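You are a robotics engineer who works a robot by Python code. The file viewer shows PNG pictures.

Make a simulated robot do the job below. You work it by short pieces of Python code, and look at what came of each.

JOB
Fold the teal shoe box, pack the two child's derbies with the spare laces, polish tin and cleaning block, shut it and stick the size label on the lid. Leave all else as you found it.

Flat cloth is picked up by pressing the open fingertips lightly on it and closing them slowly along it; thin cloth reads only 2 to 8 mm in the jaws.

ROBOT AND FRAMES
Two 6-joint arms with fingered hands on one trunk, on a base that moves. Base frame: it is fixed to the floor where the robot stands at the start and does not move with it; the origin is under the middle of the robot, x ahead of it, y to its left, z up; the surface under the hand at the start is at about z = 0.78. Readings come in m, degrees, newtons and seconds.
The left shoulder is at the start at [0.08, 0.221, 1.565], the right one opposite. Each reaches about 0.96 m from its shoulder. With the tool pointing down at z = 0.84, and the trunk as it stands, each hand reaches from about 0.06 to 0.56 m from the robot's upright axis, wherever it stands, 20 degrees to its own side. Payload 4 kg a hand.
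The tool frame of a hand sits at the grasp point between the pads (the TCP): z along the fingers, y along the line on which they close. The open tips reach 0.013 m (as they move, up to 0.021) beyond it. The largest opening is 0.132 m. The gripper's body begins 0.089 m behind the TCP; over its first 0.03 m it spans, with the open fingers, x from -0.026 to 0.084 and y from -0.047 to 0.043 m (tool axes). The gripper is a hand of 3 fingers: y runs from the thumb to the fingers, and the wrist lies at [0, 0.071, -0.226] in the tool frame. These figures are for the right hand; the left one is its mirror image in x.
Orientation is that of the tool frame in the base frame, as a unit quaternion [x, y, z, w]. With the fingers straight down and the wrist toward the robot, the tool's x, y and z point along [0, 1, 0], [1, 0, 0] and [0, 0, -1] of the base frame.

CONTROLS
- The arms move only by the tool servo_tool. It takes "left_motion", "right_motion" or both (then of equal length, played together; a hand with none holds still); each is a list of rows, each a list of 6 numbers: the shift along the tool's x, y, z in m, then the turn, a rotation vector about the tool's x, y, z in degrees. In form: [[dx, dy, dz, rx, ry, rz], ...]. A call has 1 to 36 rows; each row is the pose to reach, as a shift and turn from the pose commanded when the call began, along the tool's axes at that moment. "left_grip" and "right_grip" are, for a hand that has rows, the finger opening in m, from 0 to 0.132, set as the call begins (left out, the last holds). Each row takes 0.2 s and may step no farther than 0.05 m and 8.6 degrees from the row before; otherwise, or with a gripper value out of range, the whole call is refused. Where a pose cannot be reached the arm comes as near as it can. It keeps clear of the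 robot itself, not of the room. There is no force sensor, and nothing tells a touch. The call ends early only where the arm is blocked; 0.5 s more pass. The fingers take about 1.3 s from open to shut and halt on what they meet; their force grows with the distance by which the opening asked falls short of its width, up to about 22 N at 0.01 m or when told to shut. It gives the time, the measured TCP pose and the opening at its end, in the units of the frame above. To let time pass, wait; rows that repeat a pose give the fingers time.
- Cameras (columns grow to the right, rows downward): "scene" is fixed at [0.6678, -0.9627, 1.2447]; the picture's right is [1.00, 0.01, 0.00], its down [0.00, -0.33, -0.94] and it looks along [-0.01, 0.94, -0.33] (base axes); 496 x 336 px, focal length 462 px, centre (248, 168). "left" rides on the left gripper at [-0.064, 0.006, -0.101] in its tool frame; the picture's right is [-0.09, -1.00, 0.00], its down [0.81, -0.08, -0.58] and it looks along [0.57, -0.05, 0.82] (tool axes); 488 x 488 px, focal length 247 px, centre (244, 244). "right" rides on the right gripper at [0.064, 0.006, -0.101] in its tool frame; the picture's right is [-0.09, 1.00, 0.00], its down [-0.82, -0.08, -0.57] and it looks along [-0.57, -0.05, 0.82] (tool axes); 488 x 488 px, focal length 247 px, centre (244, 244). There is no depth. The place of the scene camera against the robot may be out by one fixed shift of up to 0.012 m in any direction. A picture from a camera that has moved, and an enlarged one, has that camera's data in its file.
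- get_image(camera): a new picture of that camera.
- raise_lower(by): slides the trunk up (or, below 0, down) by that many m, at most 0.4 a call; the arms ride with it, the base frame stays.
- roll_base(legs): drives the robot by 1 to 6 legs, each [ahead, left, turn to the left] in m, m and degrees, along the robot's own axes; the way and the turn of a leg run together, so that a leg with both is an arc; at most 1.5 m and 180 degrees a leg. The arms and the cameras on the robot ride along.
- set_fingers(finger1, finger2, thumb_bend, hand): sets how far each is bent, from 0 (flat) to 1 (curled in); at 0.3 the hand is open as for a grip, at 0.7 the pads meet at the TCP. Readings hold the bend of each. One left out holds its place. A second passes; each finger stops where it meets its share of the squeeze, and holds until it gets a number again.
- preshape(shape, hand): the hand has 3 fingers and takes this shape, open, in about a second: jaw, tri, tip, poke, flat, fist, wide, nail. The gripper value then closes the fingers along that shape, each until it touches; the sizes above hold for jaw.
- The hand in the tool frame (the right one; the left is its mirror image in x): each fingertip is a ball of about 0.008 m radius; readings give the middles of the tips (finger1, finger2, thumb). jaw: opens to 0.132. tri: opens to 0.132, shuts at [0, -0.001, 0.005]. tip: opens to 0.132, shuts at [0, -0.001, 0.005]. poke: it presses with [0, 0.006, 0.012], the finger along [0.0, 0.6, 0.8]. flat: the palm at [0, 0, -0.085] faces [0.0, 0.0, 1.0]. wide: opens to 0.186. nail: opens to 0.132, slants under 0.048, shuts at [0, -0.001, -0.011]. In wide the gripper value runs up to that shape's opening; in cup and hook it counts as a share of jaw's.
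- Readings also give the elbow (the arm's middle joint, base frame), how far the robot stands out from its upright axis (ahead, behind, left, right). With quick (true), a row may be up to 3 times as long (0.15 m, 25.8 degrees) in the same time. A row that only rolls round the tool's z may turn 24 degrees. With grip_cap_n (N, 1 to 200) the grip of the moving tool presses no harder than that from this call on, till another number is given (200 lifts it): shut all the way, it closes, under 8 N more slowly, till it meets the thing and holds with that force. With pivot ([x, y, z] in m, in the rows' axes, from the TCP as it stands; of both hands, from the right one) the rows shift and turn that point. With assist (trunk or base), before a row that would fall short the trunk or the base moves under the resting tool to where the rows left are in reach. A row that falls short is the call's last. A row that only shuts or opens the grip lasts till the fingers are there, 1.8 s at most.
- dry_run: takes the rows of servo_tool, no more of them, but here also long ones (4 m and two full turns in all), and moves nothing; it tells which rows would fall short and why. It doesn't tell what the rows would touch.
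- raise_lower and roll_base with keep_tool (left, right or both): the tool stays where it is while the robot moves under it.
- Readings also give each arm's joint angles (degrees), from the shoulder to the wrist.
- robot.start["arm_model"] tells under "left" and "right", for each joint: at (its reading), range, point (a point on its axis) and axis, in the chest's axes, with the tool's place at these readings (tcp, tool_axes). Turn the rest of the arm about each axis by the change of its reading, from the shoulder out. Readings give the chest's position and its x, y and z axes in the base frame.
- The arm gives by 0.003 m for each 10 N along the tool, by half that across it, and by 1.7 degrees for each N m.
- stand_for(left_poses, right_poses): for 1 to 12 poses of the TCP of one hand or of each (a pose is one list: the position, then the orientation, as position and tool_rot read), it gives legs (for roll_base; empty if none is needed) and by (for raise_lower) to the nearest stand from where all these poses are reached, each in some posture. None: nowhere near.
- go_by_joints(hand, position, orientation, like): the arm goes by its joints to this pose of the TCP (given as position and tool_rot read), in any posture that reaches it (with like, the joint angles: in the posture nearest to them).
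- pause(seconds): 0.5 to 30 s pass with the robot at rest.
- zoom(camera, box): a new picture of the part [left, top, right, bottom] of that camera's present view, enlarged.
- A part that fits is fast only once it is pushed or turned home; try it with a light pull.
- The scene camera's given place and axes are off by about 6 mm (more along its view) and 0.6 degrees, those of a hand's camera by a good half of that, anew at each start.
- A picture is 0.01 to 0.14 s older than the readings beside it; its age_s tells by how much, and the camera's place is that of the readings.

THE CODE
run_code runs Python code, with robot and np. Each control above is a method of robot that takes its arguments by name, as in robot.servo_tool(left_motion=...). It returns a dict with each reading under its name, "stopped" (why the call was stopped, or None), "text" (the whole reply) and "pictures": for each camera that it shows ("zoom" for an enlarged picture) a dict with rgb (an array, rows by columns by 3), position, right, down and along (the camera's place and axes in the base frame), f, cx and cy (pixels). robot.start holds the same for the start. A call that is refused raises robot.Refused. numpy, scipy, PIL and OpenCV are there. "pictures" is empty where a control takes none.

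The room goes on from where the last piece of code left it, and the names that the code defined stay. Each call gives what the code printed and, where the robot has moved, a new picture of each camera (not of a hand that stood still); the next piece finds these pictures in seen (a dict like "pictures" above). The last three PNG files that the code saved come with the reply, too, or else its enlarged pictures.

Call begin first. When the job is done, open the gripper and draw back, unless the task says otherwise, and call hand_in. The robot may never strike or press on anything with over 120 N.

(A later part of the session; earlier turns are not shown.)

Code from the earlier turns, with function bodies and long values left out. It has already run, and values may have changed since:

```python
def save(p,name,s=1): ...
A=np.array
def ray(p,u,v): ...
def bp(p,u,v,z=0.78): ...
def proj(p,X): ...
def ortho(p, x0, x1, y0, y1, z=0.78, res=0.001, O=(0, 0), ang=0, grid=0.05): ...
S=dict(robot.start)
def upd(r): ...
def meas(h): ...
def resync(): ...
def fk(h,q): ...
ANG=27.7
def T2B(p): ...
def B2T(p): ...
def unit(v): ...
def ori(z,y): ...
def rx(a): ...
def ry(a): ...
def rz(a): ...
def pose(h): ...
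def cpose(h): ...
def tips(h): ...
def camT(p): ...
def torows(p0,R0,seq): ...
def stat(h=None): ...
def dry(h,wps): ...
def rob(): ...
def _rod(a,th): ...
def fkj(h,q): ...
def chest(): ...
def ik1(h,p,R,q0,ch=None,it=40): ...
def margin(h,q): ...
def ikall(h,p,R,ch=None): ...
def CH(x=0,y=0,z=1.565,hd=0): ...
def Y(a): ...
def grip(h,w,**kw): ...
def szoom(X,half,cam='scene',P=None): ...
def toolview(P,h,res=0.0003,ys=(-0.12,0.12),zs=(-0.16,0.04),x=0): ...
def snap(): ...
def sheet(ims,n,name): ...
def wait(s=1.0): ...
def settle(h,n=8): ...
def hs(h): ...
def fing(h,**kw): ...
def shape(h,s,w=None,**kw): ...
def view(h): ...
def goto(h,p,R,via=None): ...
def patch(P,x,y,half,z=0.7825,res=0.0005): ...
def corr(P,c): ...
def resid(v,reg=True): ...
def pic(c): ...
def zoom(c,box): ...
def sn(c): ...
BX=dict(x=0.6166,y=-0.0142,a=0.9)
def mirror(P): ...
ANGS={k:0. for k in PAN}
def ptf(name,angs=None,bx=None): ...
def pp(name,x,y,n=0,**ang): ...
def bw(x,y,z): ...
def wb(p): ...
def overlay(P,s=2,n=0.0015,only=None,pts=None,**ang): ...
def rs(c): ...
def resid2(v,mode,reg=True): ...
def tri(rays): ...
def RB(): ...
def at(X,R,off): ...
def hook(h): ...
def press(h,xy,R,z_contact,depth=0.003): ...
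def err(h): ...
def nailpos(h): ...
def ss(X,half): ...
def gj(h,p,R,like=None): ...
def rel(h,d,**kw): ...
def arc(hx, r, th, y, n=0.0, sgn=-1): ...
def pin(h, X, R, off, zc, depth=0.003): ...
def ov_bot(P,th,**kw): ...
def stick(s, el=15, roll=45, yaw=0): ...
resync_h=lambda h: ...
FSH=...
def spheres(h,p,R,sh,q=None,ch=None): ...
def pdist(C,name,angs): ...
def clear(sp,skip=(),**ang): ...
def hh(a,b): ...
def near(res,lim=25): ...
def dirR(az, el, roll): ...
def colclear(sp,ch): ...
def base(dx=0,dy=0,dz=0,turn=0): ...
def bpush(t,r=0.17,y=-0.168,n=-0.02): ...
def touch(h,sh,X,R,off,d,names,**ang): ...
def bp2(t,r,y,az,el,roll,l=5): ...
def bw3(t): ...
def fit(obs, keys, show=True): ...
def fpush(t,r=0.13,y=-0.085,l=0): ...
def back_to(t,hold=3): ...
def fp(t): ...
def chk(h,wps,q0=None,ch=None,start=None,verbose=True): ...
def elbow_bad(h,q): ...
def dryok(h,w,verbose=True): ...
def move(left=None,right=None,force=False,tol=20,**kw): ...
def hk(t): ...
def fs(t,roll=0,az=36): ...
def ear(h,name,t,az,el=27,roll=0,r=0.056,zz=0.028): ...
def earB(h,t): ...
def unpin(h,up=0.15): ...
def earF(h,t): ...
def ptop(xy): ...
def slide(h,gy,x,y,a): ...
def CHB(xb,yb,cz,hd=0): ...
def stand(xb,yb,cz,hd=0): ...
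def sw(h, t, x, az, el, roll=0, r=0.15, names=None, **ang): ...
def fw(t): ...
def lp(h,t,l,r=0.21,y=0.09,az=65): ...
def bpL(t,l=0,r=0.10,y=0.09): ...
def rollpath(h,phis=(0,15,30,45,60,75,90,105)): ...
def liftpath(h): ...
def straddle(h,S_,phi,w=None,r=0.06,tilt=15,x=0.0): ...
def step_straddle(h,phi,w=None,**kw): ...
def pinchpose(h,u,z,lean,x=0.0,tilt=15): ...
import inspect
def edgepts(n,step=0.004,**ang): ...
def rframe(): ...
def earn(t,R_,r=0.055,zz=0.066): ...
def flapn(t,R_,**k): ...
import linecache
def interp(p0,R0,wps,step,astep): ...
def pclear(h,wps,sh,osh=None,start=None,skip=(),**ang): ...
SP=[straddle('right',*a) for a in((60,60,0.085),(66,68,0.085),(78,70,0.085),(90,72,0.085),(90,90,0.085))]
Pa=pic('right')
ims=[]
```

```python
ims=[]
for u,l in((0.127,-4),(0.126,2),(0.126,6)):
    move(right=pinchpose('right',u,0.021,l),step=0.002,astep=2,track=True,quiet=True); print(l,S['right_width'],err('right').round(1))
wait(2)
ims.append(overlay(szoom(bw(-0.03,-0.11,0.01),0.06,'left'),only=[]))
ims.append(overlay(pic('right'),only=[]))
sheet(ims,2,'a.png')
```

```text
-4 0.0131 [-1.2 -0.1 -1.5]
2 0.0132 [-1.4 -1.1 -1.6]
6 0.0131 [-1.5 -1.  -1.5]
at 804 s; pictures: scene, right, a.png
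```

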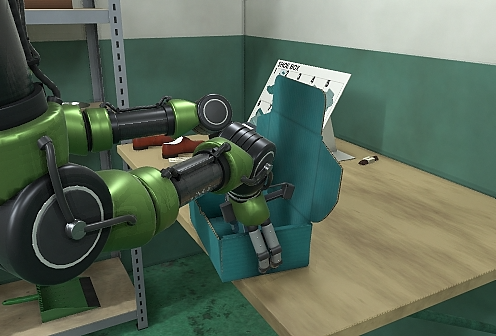

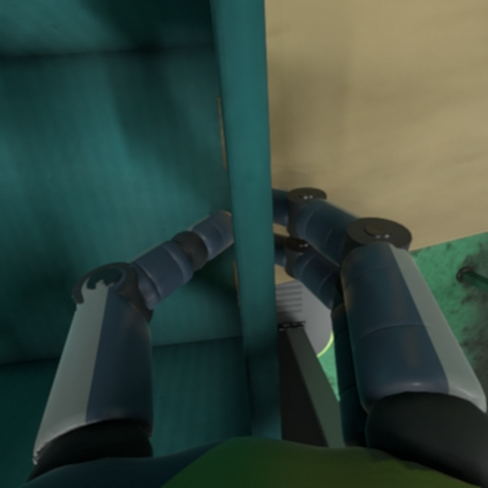

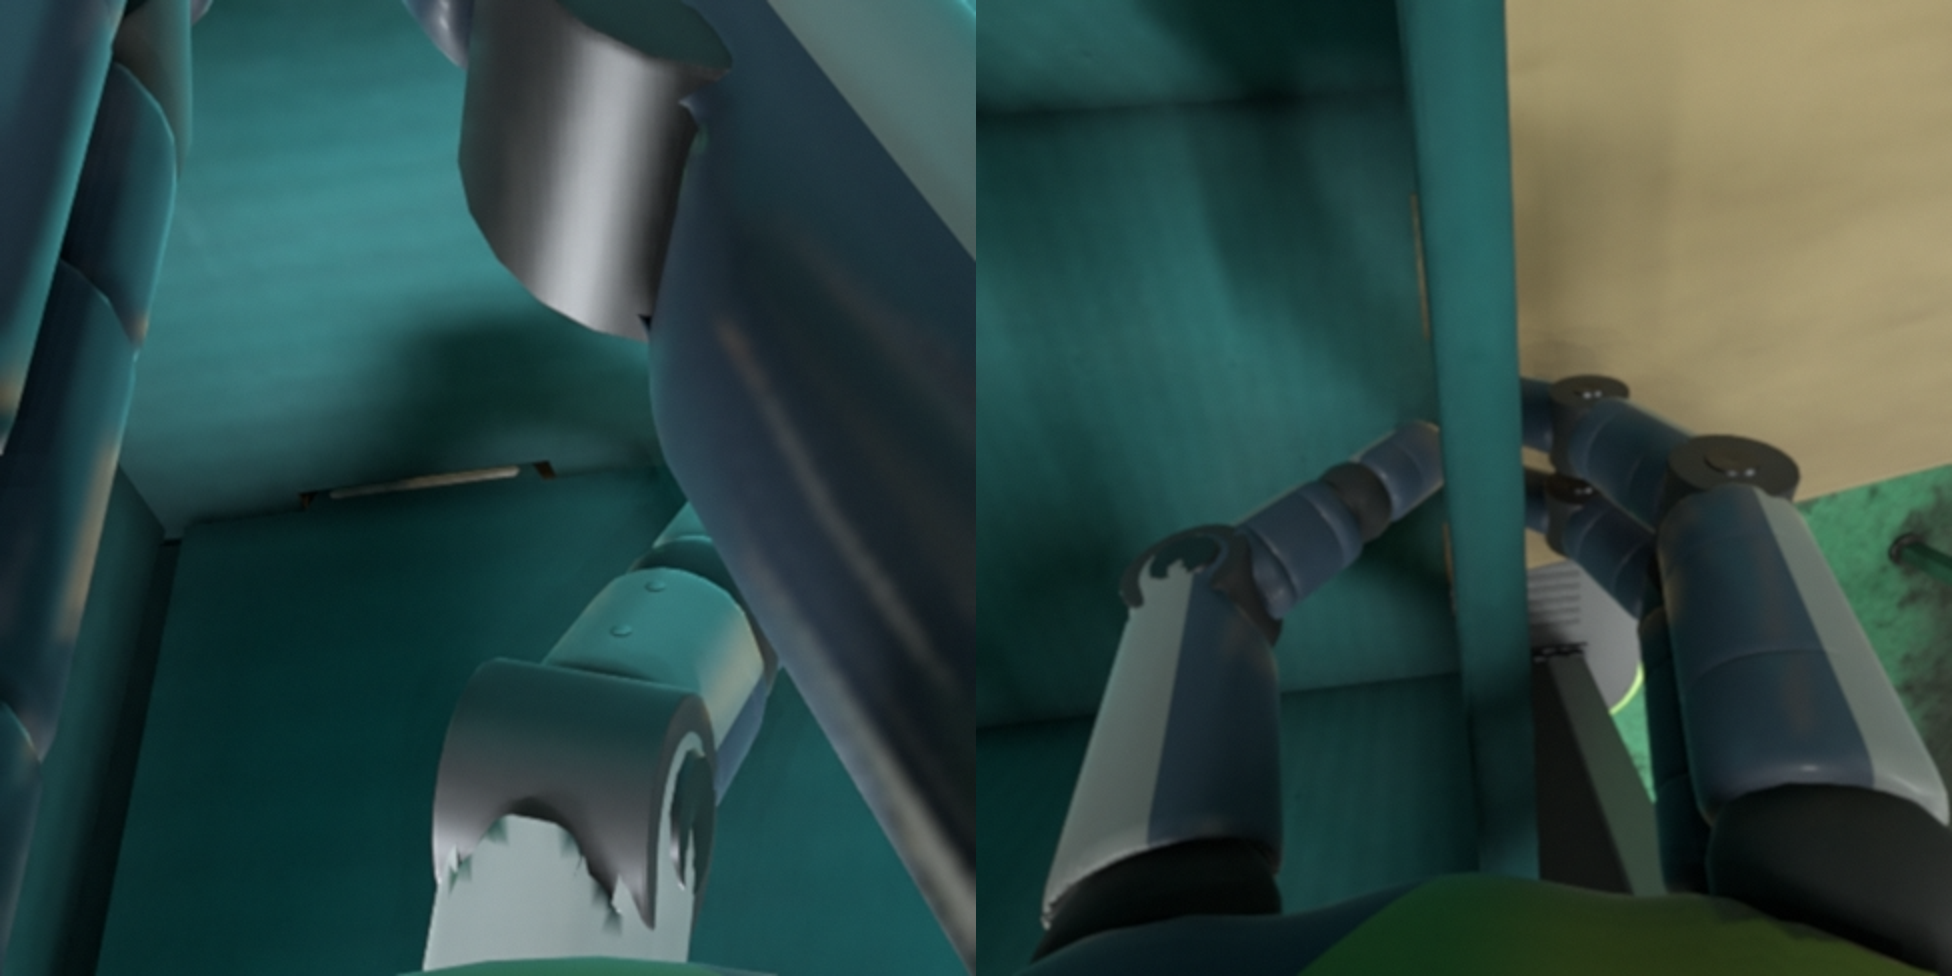

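```python
ims=[]
move(right=pinchpose('right',0.126,0.017,3),step=0.002,astep=2,track=True,quiet=True); print(S['right_width'],err('right').round(1)); wait(2)
ims.append(overlay(szoom(bw(-0.03,-0.11,0.01),0.06,'left'),only=[]))
move(right=pinchpose('right',0.125,0.021,0),step=0.002,astep=2,track=True,quiet=True,rg=0.02)
grip('right',0.04); wait(1.5)
ims.append(overlay(szoom(bw(-0.03,-0.11,0.01),0.06,'left'),only=[]))
sheet(ims,2,'a.png')
```

```text
0.012 [-0.3 -1.3  1.2]
at 811 s; pictures: scene, right, a.png
```

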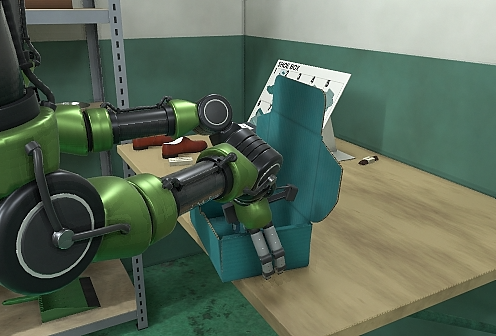

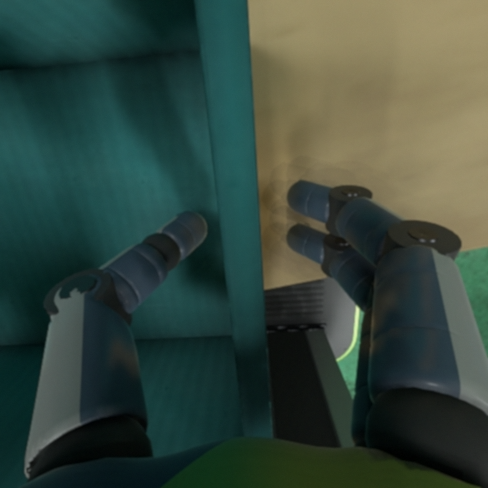

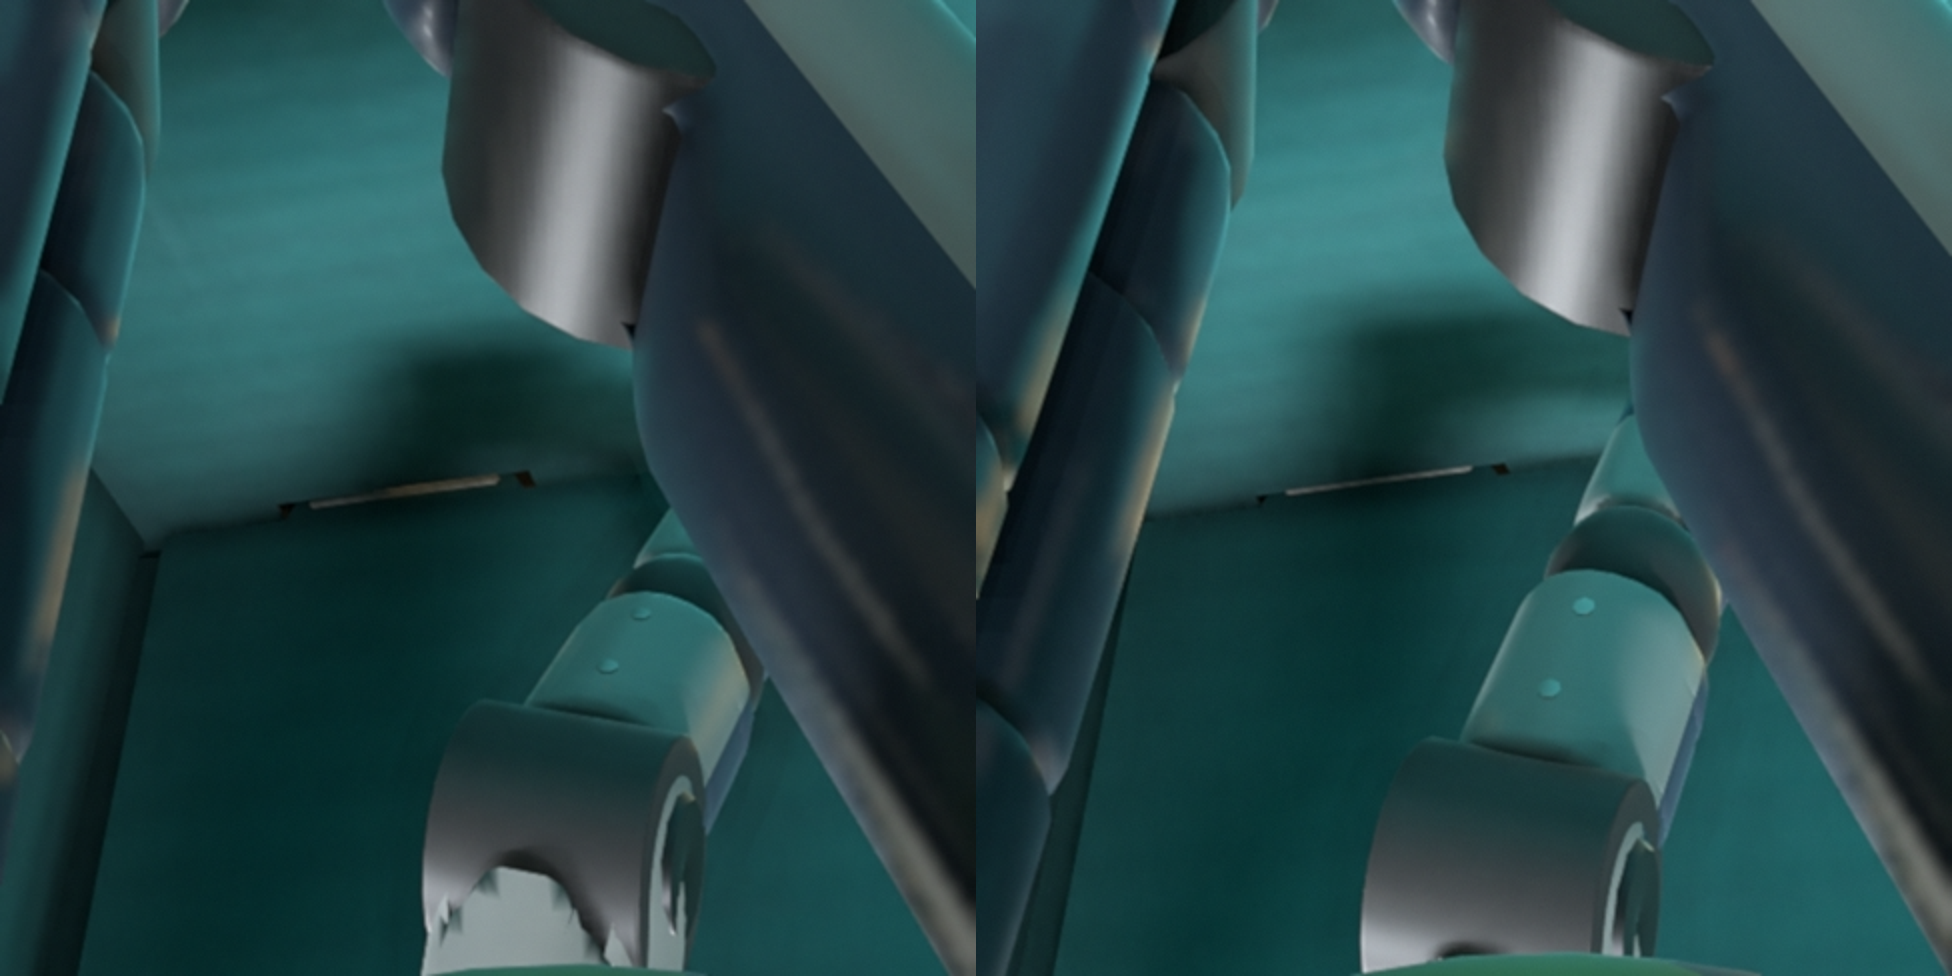

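```python
ANGS.update(SR=90,spR=90,IR=90,eBR=90,eFR=90,eBL=90,eFL=90)
unpin('left',0.18)
rel('left',[-0.07,0.04,0.02],quiet=True)
move(right=pinchpose('right',0.125,0.045,0),step=0.01,quiet=True)
grip('right',0.0,grip_cap_n=15); hs('right')
BX.update(x=0.565,y=-0.165,a=3)
move(right=pinchpose('right',0.125,0.045,0),step=0.008,astep=1.5,track=True,quiet=True); wait(0.5)
BX['a']=0
Ps=pic('scene');overlay(Ps).save('a.png');overlay(pic('left')).save('b.png')
```

```text
right [[0.0114, 0.0093, 0.0055], [-0.0122, 0.0094, 0.0046], [0.0002, -0.0126, 0.0028]] [0.69, 0.7, 0.67] 0.0065
at 822 s; pictures: scene, right, left, a.png, b.png
```

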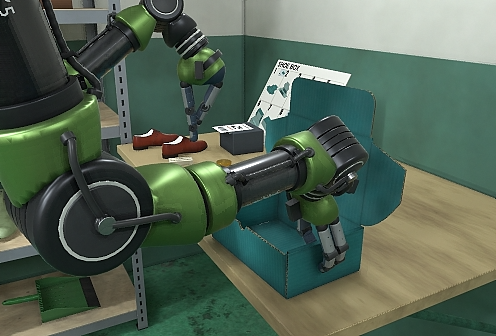

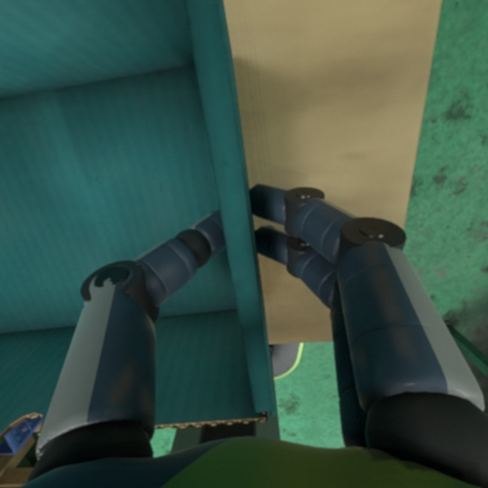

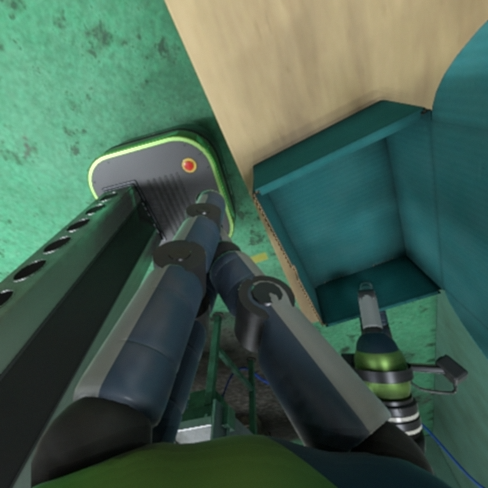

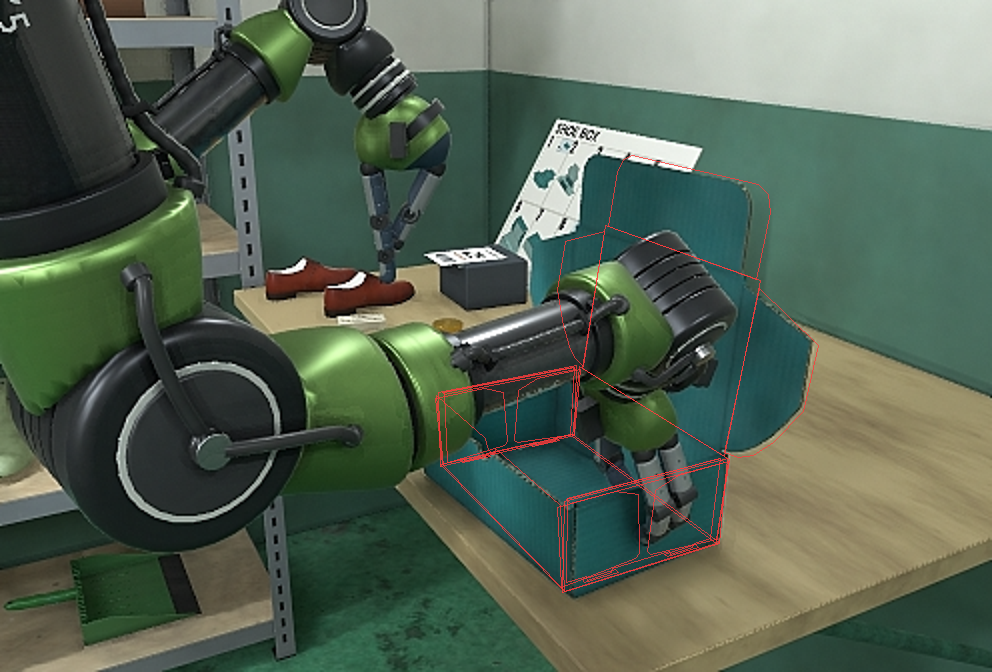

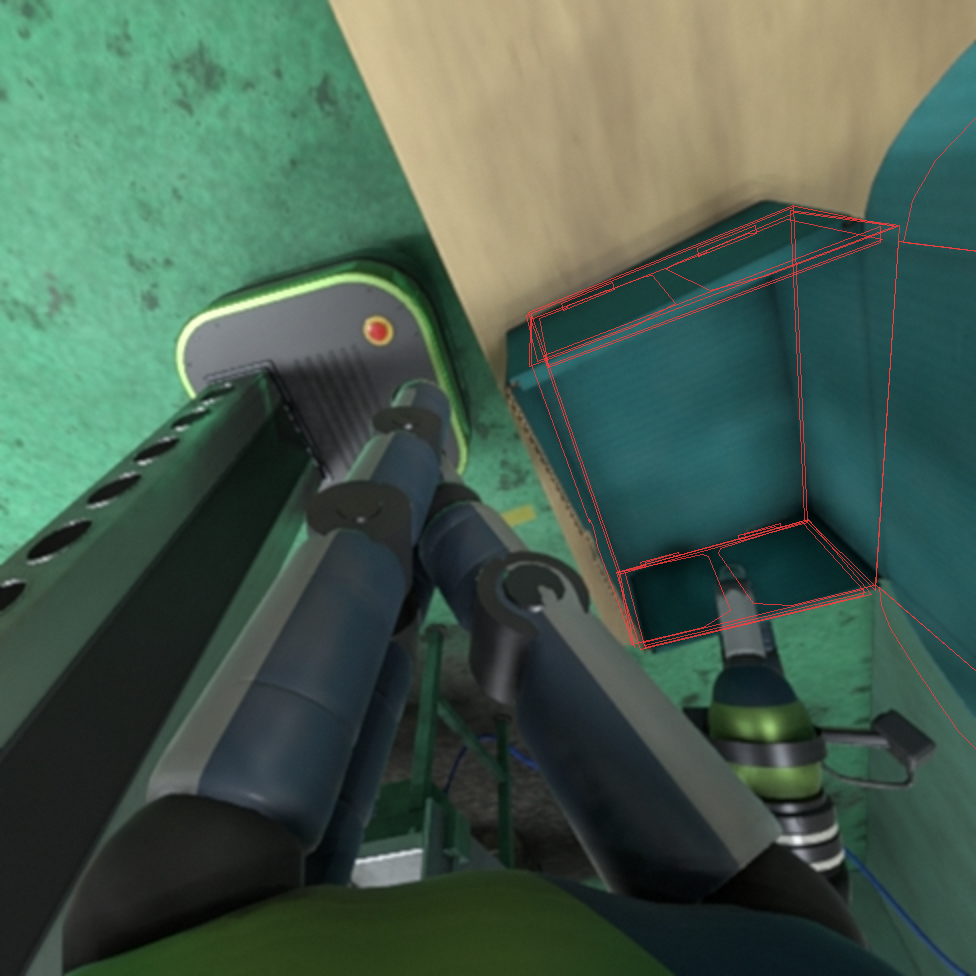

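```python
p,R=cpose('right')
move(right=(p,rz(-6)*R),step=0.005,astep=1.0,track=True,quiet=True); wait(0.5)
grip('right',0.045,grip_cap_n=200); wait(0.5)
p,R=cpose('right')
move(right=[(p+A([-0.01,0,0.08]),R),(p+A([-0.09,0.03,0.2]),R)],step=0.02,quiet=True)
wait(1)
Ps=pic('scene');Pl=pic('left');Pr=pic('right')
overlay(Ps).save('a.png');overlay(Pl).save('b.png');overlay(Pr).save('c.png')
```

```text
at 830 s; pictures: scene, right, a.png, b.png, c.png
```

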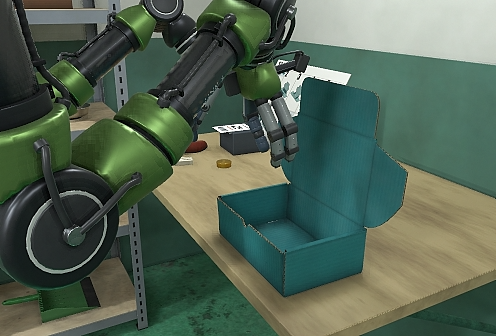

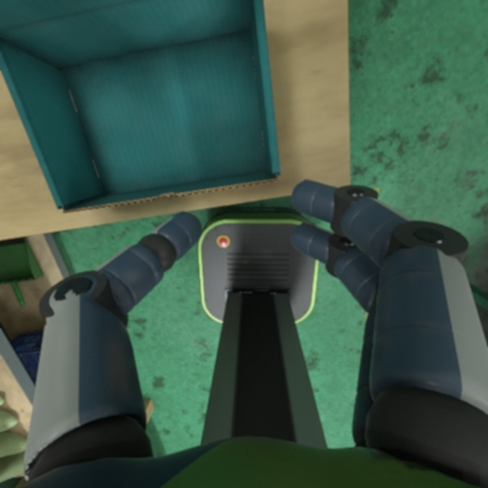

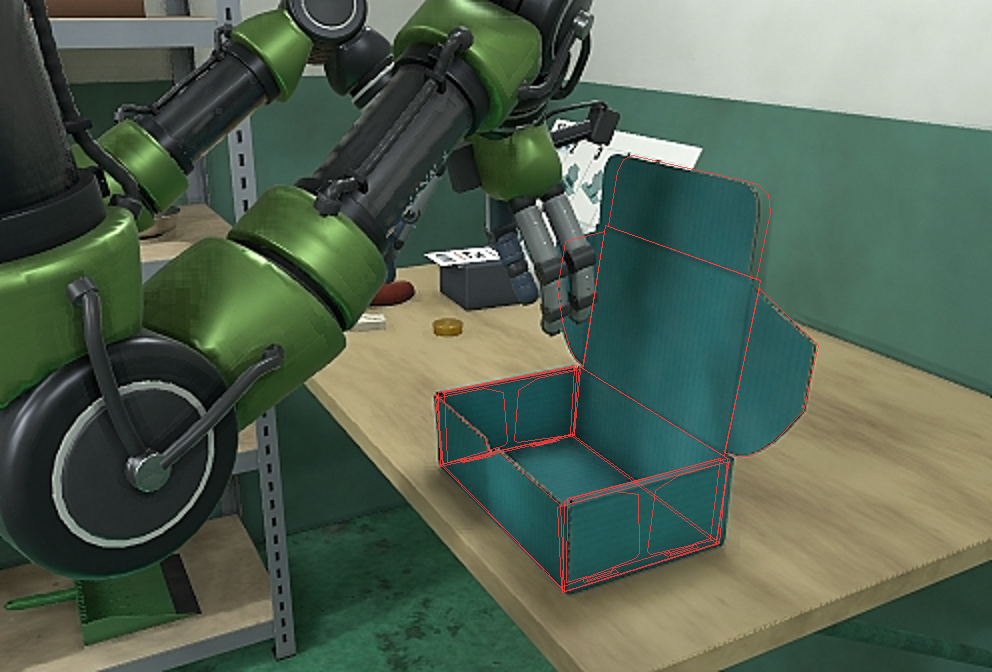

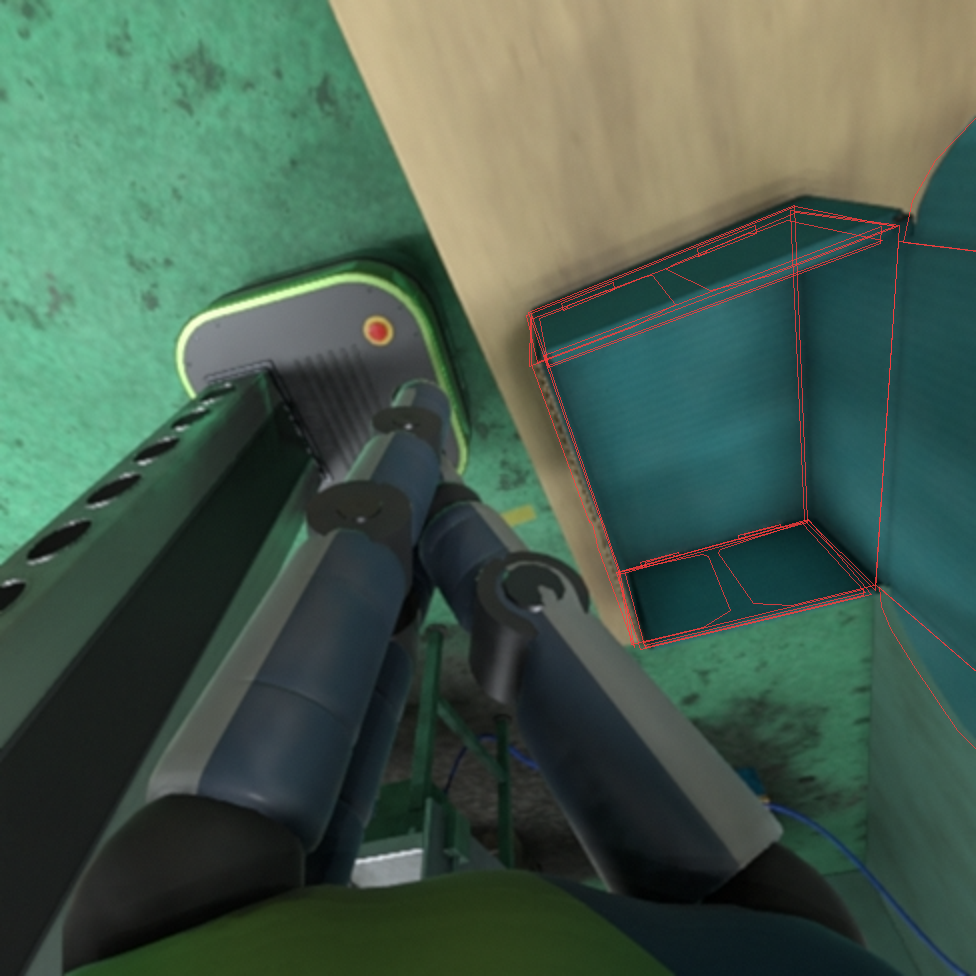

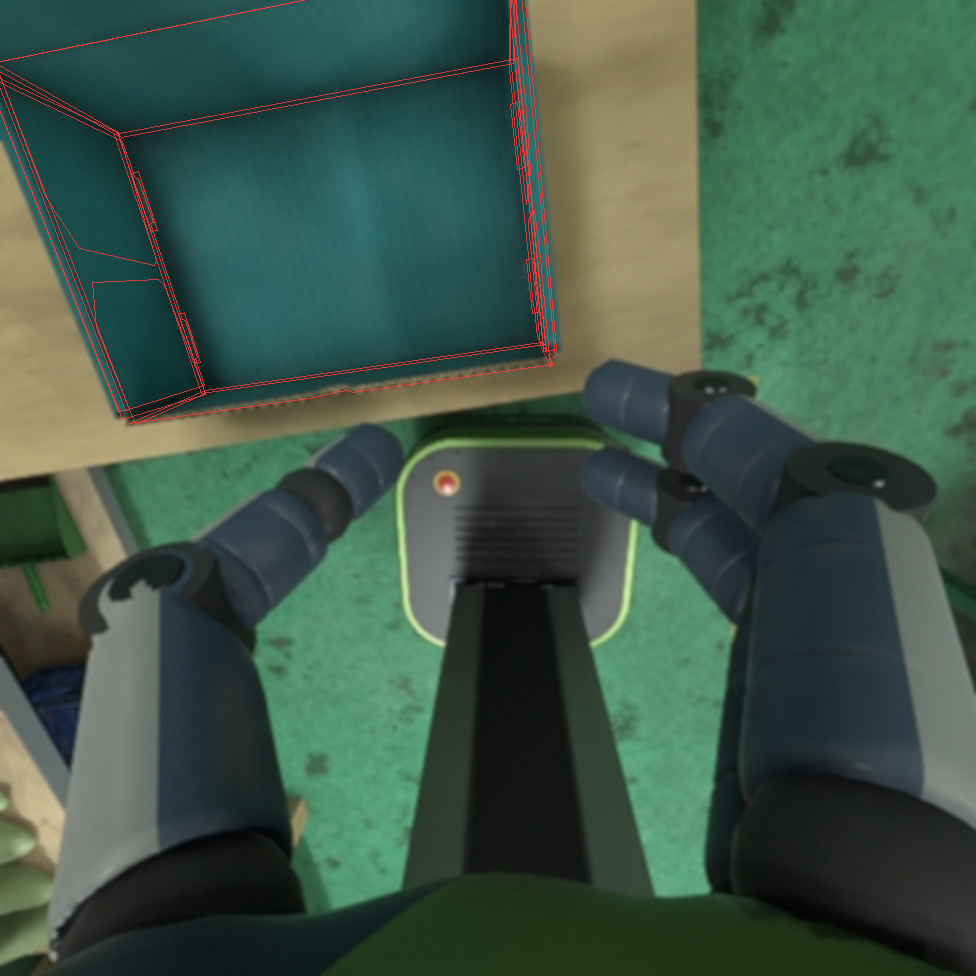

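```python
fit([(Ps,2,(569,505),'F',(-0.164,-0.1245)),(Ps,2,(436,395),'F',(-0.164,0.1245)),(Pr,2,(548,358),'F',(-0.164,-0.1245)),(Pr,2,(128,421),'F',(-0.164,0.1245)),(Ps,2,(731,458),'B',(0.165,-0.1245)),(Ps,2,(752,281),'lid',(0.325,-0.1175)),(Ps,2,(600,232),'lid',(0.325,0.1175)),(Pl,2,(908,232),'B',(0.165,0.1245))],['x','y','a','F','B','lid'])
o,Rr=rframe()
move(right=(o+Rr.apply([0.36,-0.2,1.05]),Rr*ry(-25)*Y(-90)),quiet=True)
move(left=[(o+Rr.apply([0.40,0.25,1.02]),Rr*ry(-15)*Y(125)),(o+Rr.apply([0.40,0.25,1.02]),Rr*ry(-35)*Y(90))],quiet=True)
shape('left','wide')
def standT(x,y,cz=None,hd=0):
    o,Rr=rframe(); d=Rr.inv().apply(A([x,y,0])-o); h_=S['robot x, y, heading'][2]-ANG; legs=[]
    if abs(hd-h_)>0.7:
        legs.append([0,0,float(hd-h_)]); d=rz(-hd).apply(A([x,y,0])-o)
    if np.hypot(d[0],d[1])>0.004: legs.append([float(d[0]),float(d[1]),0])
    dz=0 if cz is None else cz-S['chest position'][2]
    if dz>0.005: r=upd(robot.raise_lower(by=float(dz))); print(r['stopped'])
    if legs: r=upd(robot.roll_base(legs=legs)); print(r['stopped'])
    if dz<-0.005: r=upd(robot.raise_lower(by=float(dz))); print(r['stopped'])
    resync(); rob()
standT(0.08,0.2,1.44,0)
stat(); print(S['stands out'])
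```

```text
{'x': 555.6, 'y': -165.4, 'a': 0.2, 'F': 95.2, 'B': 78.2, 'lid': 7.8} res mm [-3.6 -0.2  2.8  0.5  3.2  0.   0.5 -1.1  1.1  2.   1.3  1.4 -1.3 -5.5 -2.1 -4.1]
right FAIL wp 0 at [ 0.3888 -0.4545  1.0475] q [   7.  -21.    0.  147.   45. -105.   94.] jump 7 
Traceback (most recent call last):
  File "code148", line 3, in <module>
    move(right=(o+Rr.apply([0.36,-0.2,1.05]),Rr*ry(-25)*Y(-90)),quiet=True)
    ~~~~^^^^^^^^^^^^^^^^^^^^^^^^^^^^^^^^^^^^^^^^^^^^^^^^^^^^^^^^^^^^^^^^^^^
  File "code71", line 17, in move
    chk(h,w); raise RuntimeError('path not reachable')
              ^^^^^^^^^^^^^^^^^^^^^^^^^^^^^^^^^^^^^^^^
RuntimeError: path not reachable
at 830 s; pictures: none, as the robot has not moved
```

```python
BX.update(x=0.567,y=-0.164,a=0);ANGS.update(F=88,B=88,lid=-3)
obsB=[(Ps,2,(569,505),'F',(-0.164,-0.1245)),(Ps,2,(436,395),'F',(-0.164,0.1245)),(Pr,2,(548,358),'F',(-0.164,-0.1245)),(Pr,2,(128,421),'F',(-0.164,0.1245)),(Ps,2,(731,458),'B',(0.165,-0.1245)),(Ps,2,(752,281),'lid',(0.325,-0.1175)),(Ps,2,(600,232),'lid',(0.325,0.1175)),
 (Ps,2,(568,594),'bot',(-0.0825,-0.129)),(Ps,2,(725,546),'bot',(0.0825,-0.129)),(Ps,2,(439,467),'bot',(-0.0825,0.127)),(Pr,2,(124,136),'bot',(0.0805,0.118))]
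fit(obsB,['x','y','a','F','B','lid'])
o,Rr=rframe()
move(right=(o+Rr.apply([0.38,-0.2,0.98]),Rr*ry(-10)*Y(-100)),quiet=True)
move(left=[(o+Rr.apply([0.40,0.25,1.02]),Rr*ry(-15)*Y(125)),(o+Rr.apply([0.43,0.25,0.98]),Rr*ry(-35)*Y(90))],quiet=True)
shape('left','wide')
stat()
```

```text
{'x': 566.2, 'y': -164.3, 'a': 0.7, 'F': 87.9, 'B': 86.6, 'lid': -1.6} res mm [-2.8 -0.8  1.7  0.3  2.8 -1.1  0.3  0.  -0.3 -0.1  1.9 -0.8 -1.9 -7.3 -0.2 -0.4 -2.1 -2.4  1.  -1.3  2.6 -0.4]
left [[-0.0118, 0.0983, -0.0078], [0.012, 0.1009, -0.0113], [-0.0002, -0.1033, -0.0139]] [0.05, 0.02, 0.09] 0.1861
left p [ 0.5089 -0.0428  0.9806] err mm [-1.2  0.3  0.6] deg 0.5 z [ 0.57 -0.08 -0.82] y [ 0.14  0.99 -0.  ] w 0.1861 q [24.4, -20.1, 0.0, 131.6, 50.7, -95.8, 65.3]
right p [ 0.3957 -0.483   0.983 ] err mm [-1.5 -1.3  3. ] deg 0.2 z [ 0.17 -0.02 -0.99] y [-0.31 -0.95 -0.03] w 0.0456 q [11.9, -16.3, 0.0, 135.5, 44.1, -105.3, 102.2]
at 837 s; pictures: scene, right, left
```

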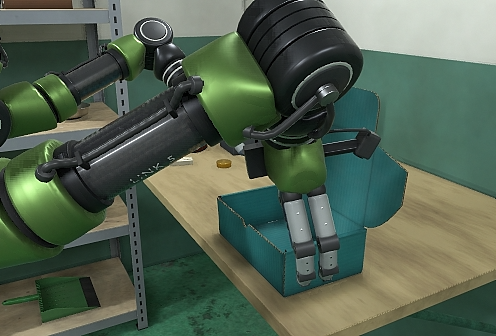

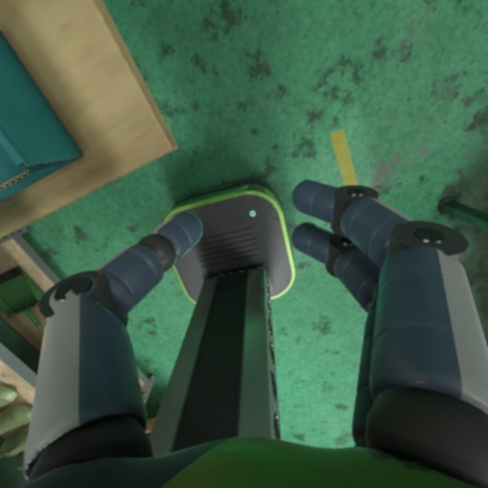

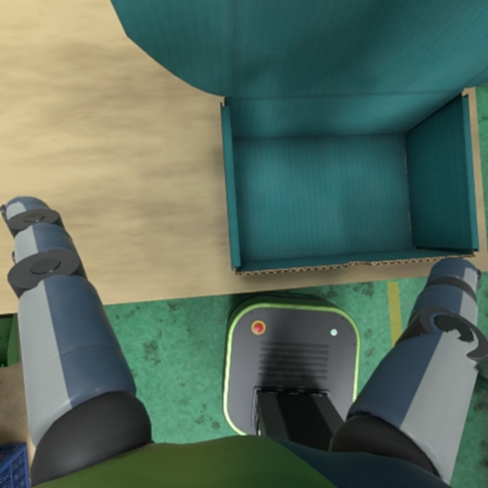

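```python
Pbox=pic('left'); overlay(Pbox).save('a.png')
def standT(x,y,cz=None,hd=0):
    o,Rr=rframe(); d=Rr.inv().apply(A([x,y,0])-o); h_=S['robot x, y, heading'][2]-ANG; legs=[]
    if abs(hd-h_)>0.7:
        legs.append([0,0,float(hd-h_)]); d=rz(-hd).apply(A([x,y,0])-o)
    if np.hypot(d[0],d[1])>0.004: legs.append([float(d[0]),float(d[1]),0])
    dz=0 if cz is None else cz-S['chest position'][2]
    if dz>0.005: r=upd(robot.raise_lower(by=float(dz))); print(r['stopped'])
    if legs: r=upd(robot.roll_base(legs=legs)); print(r['stopped'])
    if dz<-0.005: r=upd(robot.raise_lower(by=float(dz))); print(r['stopped'])
    resync(); rob()
standT(0.08,0.2,1.44,0)
stat(); print(S['stands out'])
Pl=pic('left'); save(Pl,'b.png',2)
```

```text
None
robot T [0.0796 0.1914] 0.10000000000000142 chest z 1.4383
left p [0.5115 0.4389 0.9804] err mm [0. 0. 0.] deg 0.0 z [ 0.58 -0.   -0.81] y [ 0.  1. -0.] w 0.1861 q [24.4, -20.1, 0.0, 131.6, 50.7, -95.8, 65.3]
right p [ 0.456  -0.0111  0.982 ] err mm [0. 0. 0.] deg 0.0 z [ 0.17  0.   -0.99] y [-0.18 -0.98 -0.03] w 0.0456 q [11.9, -16.3, 0.0, 135.5, 44.1, -105.3, 102.3]
[0.446, 0.29, 0.382, 0.331]
at 841 s; pictures: scene, right, left, a.png, b.png
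```

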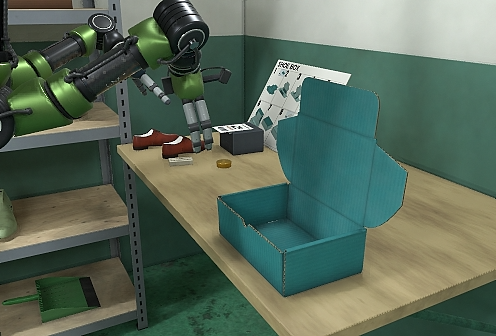

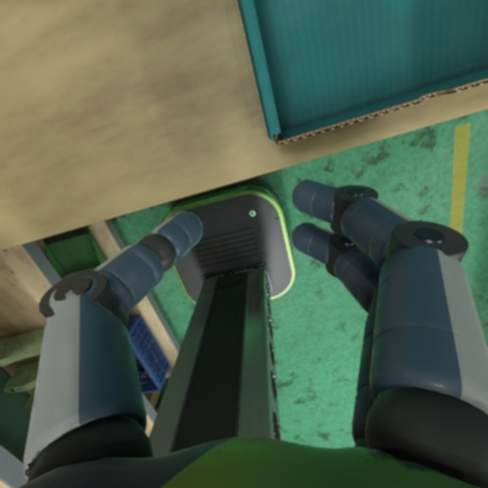

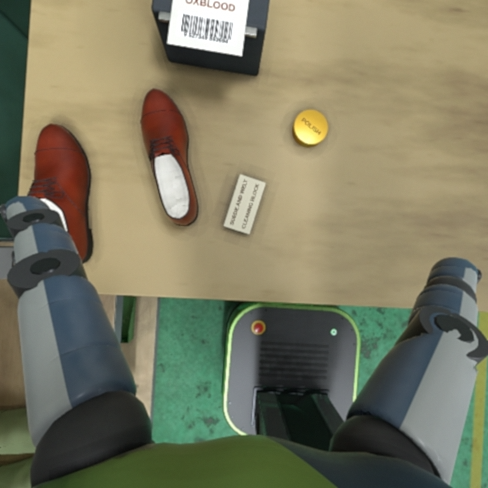

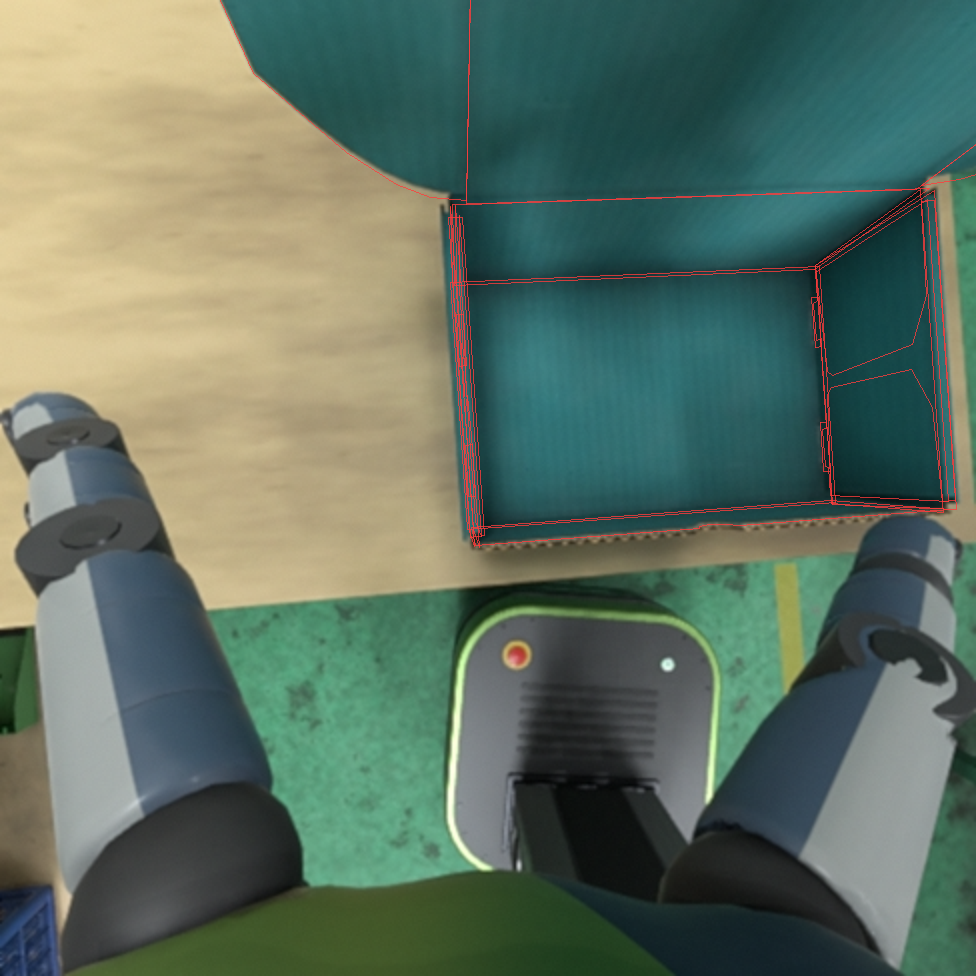

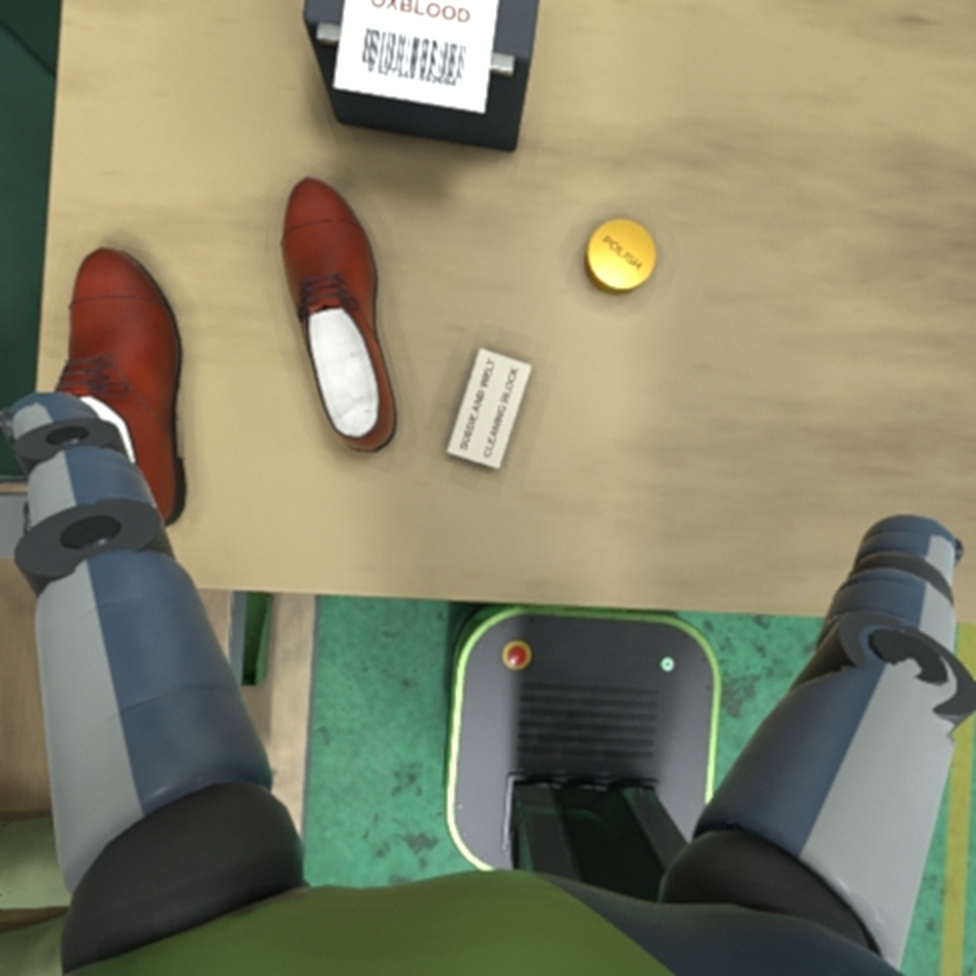

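```python
P1=Pl
move(left=(A([0.56,0.57,0.95]),ry(-35)*Y(90)),quiet=True); wait(0.5)
P2=pic('left'); 
ortho(P2,0.44,0.74,0.38,0.74,z=0.795,res=0.0004,grid=0.02).save('a.png')
ortho(P1,0.44,0.74,0.30,0.66,z=0.795,res=0.0004,grid=0.02).save('b.png')
Z=szoom(A([0.6,0.52,0.81]),0.16); save(Z,'c.png',2)
print(P1['position'],P2['position'],S['stands out'])
```

```text
[0.5089 0.4497 1.1071] [0.5609 0.5815 1.0763] [0.497, 0.29, 0.518, 0.329]
at 843 s; pictures: scene, left, a.png, b.png, c.png
```

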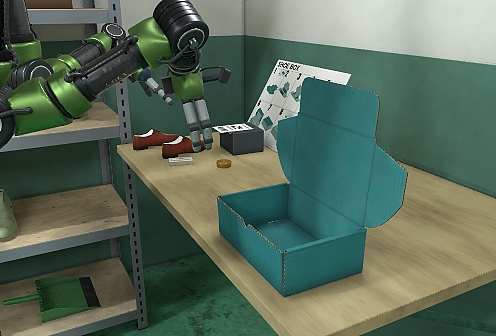

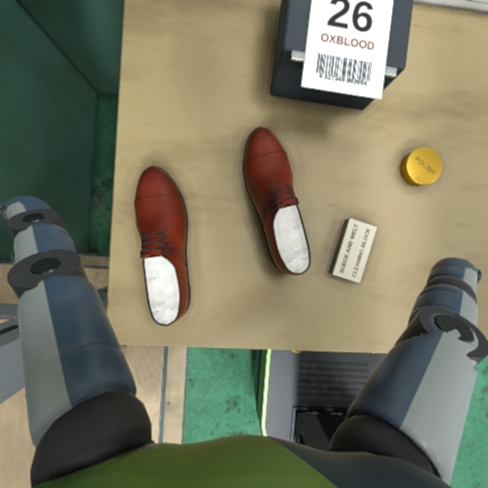

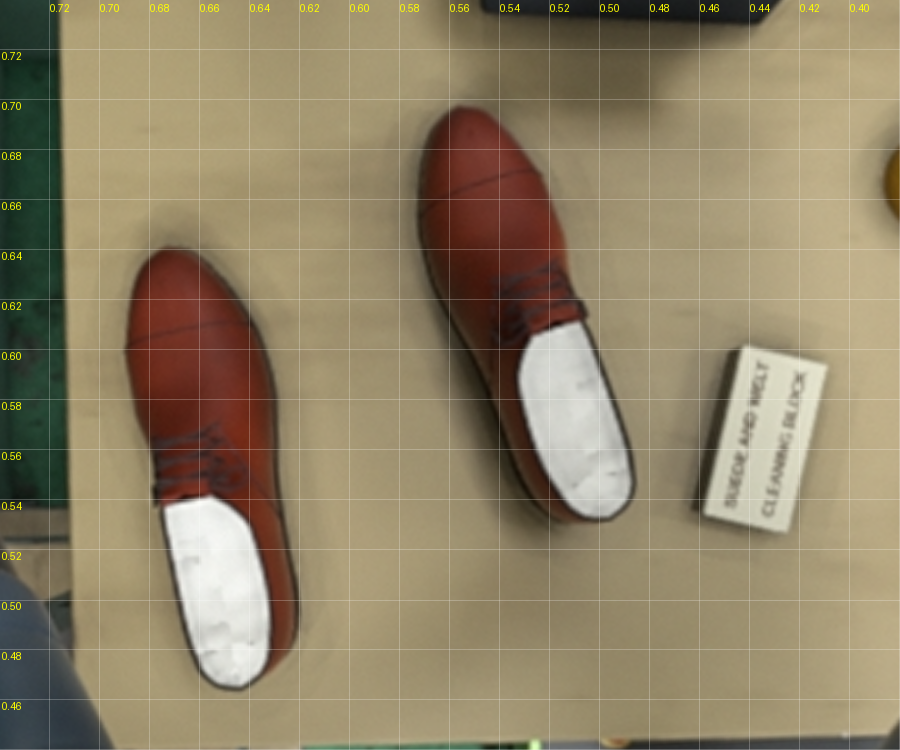

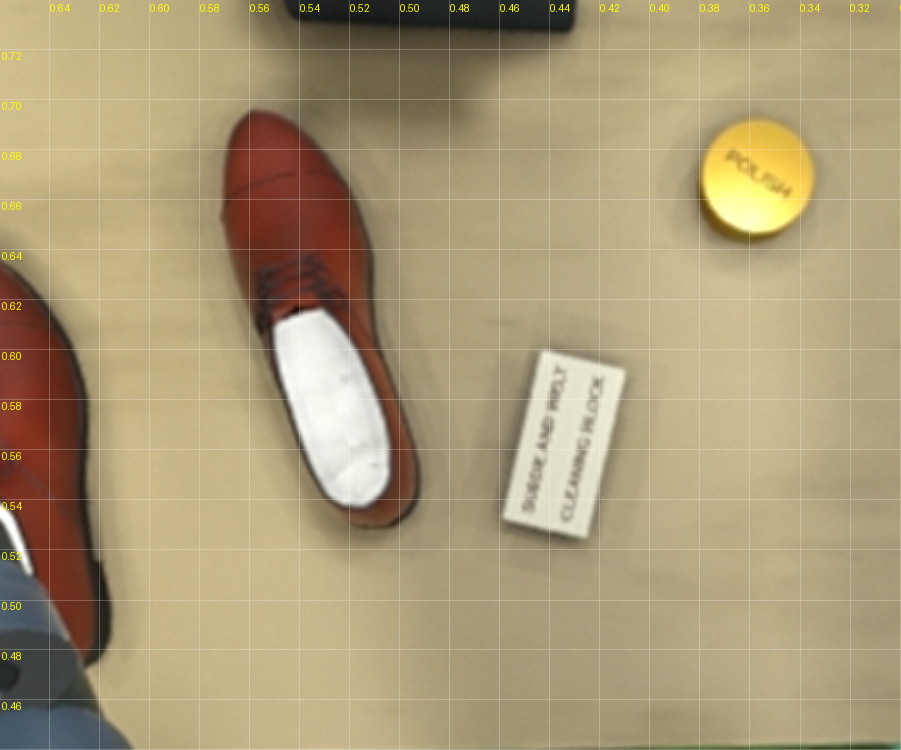

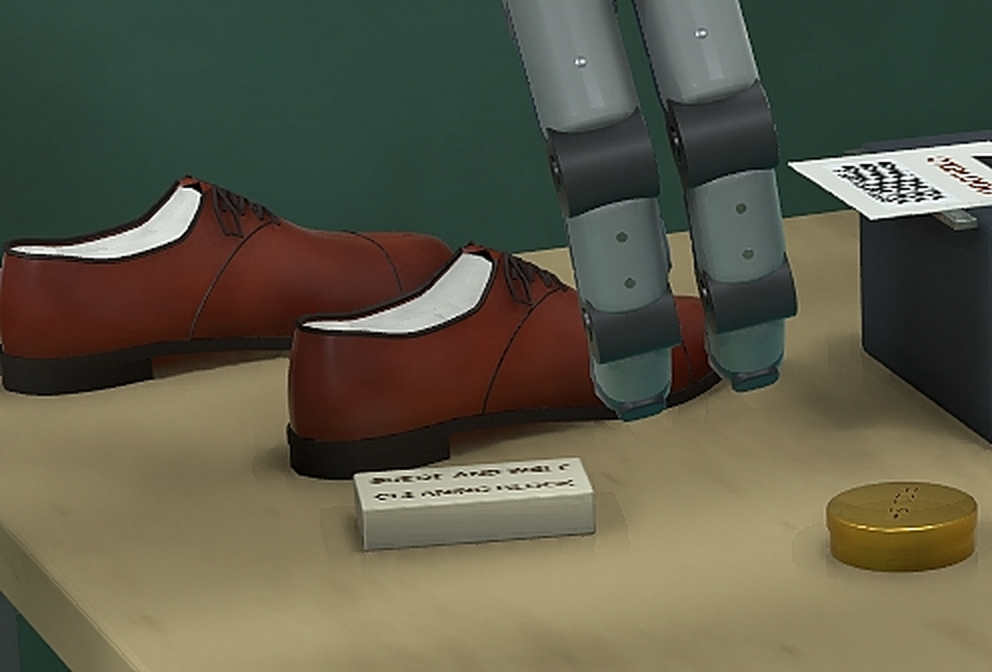

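```python
print(FSH)
def o2w(u,v,x1,y1,z,res=0.0004): return A([x1-v*res,y1-u*res,z])
def tri2(a,b,c=None):
    X1=o2w(*a,0.74,0.74,0.795);X2=o2w(*b,0.74,0.66,0.795)
    rays=[ray(P2,*proj(P2,X1)),ray(P1,*proj(P1,X2))]
    if c: rays.append(ray(Z,c[0]/2,c[1]/2))
    return tri(rays)
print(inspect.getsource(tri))
for n,a,b,c in [('blk',(741,346),(541,350),None),('blk',(827,366),(626,369),(592,489)),('blk',(790,532),(587,538),(362,508)),('blk',(703,514),(502,519),(354,474)),('tongueA',(555,326),(298,310),(472,244)),('heelA',(607,521),(364,508),(296,325)),('toeA',(463,106),(254,110),None)]:
    print(n,tri2(a,b,c))
print('tin',tri([ray(P1,*proj(P1,o2w(758,176,0.74,0.66,0.795))),ray(P2,424,165),ray(Z,451,251.5)]))
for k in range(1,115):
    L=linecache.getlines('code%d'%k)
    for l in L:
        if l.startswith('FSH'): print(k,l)
```

```text
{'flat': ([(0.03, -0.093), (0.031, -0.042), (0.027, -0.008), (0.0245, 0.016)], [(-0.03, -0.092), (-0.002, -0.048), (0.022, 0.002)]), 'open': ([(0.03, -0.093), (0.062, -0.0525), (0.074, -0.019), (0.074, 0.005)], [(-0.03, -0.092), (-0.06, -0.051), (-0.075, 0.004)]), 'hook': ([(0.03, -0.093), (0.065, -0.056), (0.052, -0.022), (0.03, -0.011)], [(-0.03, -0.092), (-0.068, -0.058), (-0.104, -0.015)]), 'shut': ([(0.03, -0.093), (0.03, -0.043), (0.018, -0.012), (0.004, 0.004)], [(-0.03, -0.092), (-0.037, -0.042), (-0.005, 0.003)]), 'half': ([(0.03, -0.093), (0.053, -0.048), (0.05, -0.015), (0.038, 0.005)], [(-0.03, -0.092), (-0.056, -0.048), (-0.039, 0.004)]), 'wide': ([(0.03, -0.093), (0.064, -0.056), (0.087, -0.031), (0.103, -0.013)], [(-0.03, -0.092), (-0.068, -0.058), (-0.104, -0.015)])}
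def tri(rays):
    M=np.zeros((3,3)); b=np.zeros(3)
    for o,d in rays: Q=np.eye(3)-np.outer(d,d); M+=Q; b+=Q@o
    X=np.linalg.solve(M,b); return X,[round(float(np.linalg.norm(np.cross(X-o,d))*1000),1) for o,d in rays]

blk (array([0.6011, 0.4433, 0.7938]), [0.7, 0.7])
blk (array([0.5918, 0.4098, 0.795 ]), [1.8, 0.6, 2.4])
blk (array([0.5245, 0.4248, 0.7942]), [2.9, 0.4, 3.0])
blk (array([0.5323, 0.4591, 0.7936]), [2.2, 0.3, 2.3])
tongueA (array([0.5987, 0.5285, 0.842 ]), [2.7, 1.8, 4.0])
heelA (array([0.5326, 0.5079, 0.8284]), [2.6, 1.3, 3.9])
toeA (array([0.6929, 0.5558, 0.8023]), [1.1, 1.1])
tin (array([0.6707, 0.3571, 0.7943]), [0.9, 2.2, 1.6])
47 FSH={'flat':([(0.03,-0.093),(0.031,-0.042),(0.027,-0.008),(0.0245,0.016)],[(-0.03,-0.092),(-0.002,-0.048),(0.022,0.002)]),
at 843 s; pictures: none, as the robot has not moved
```

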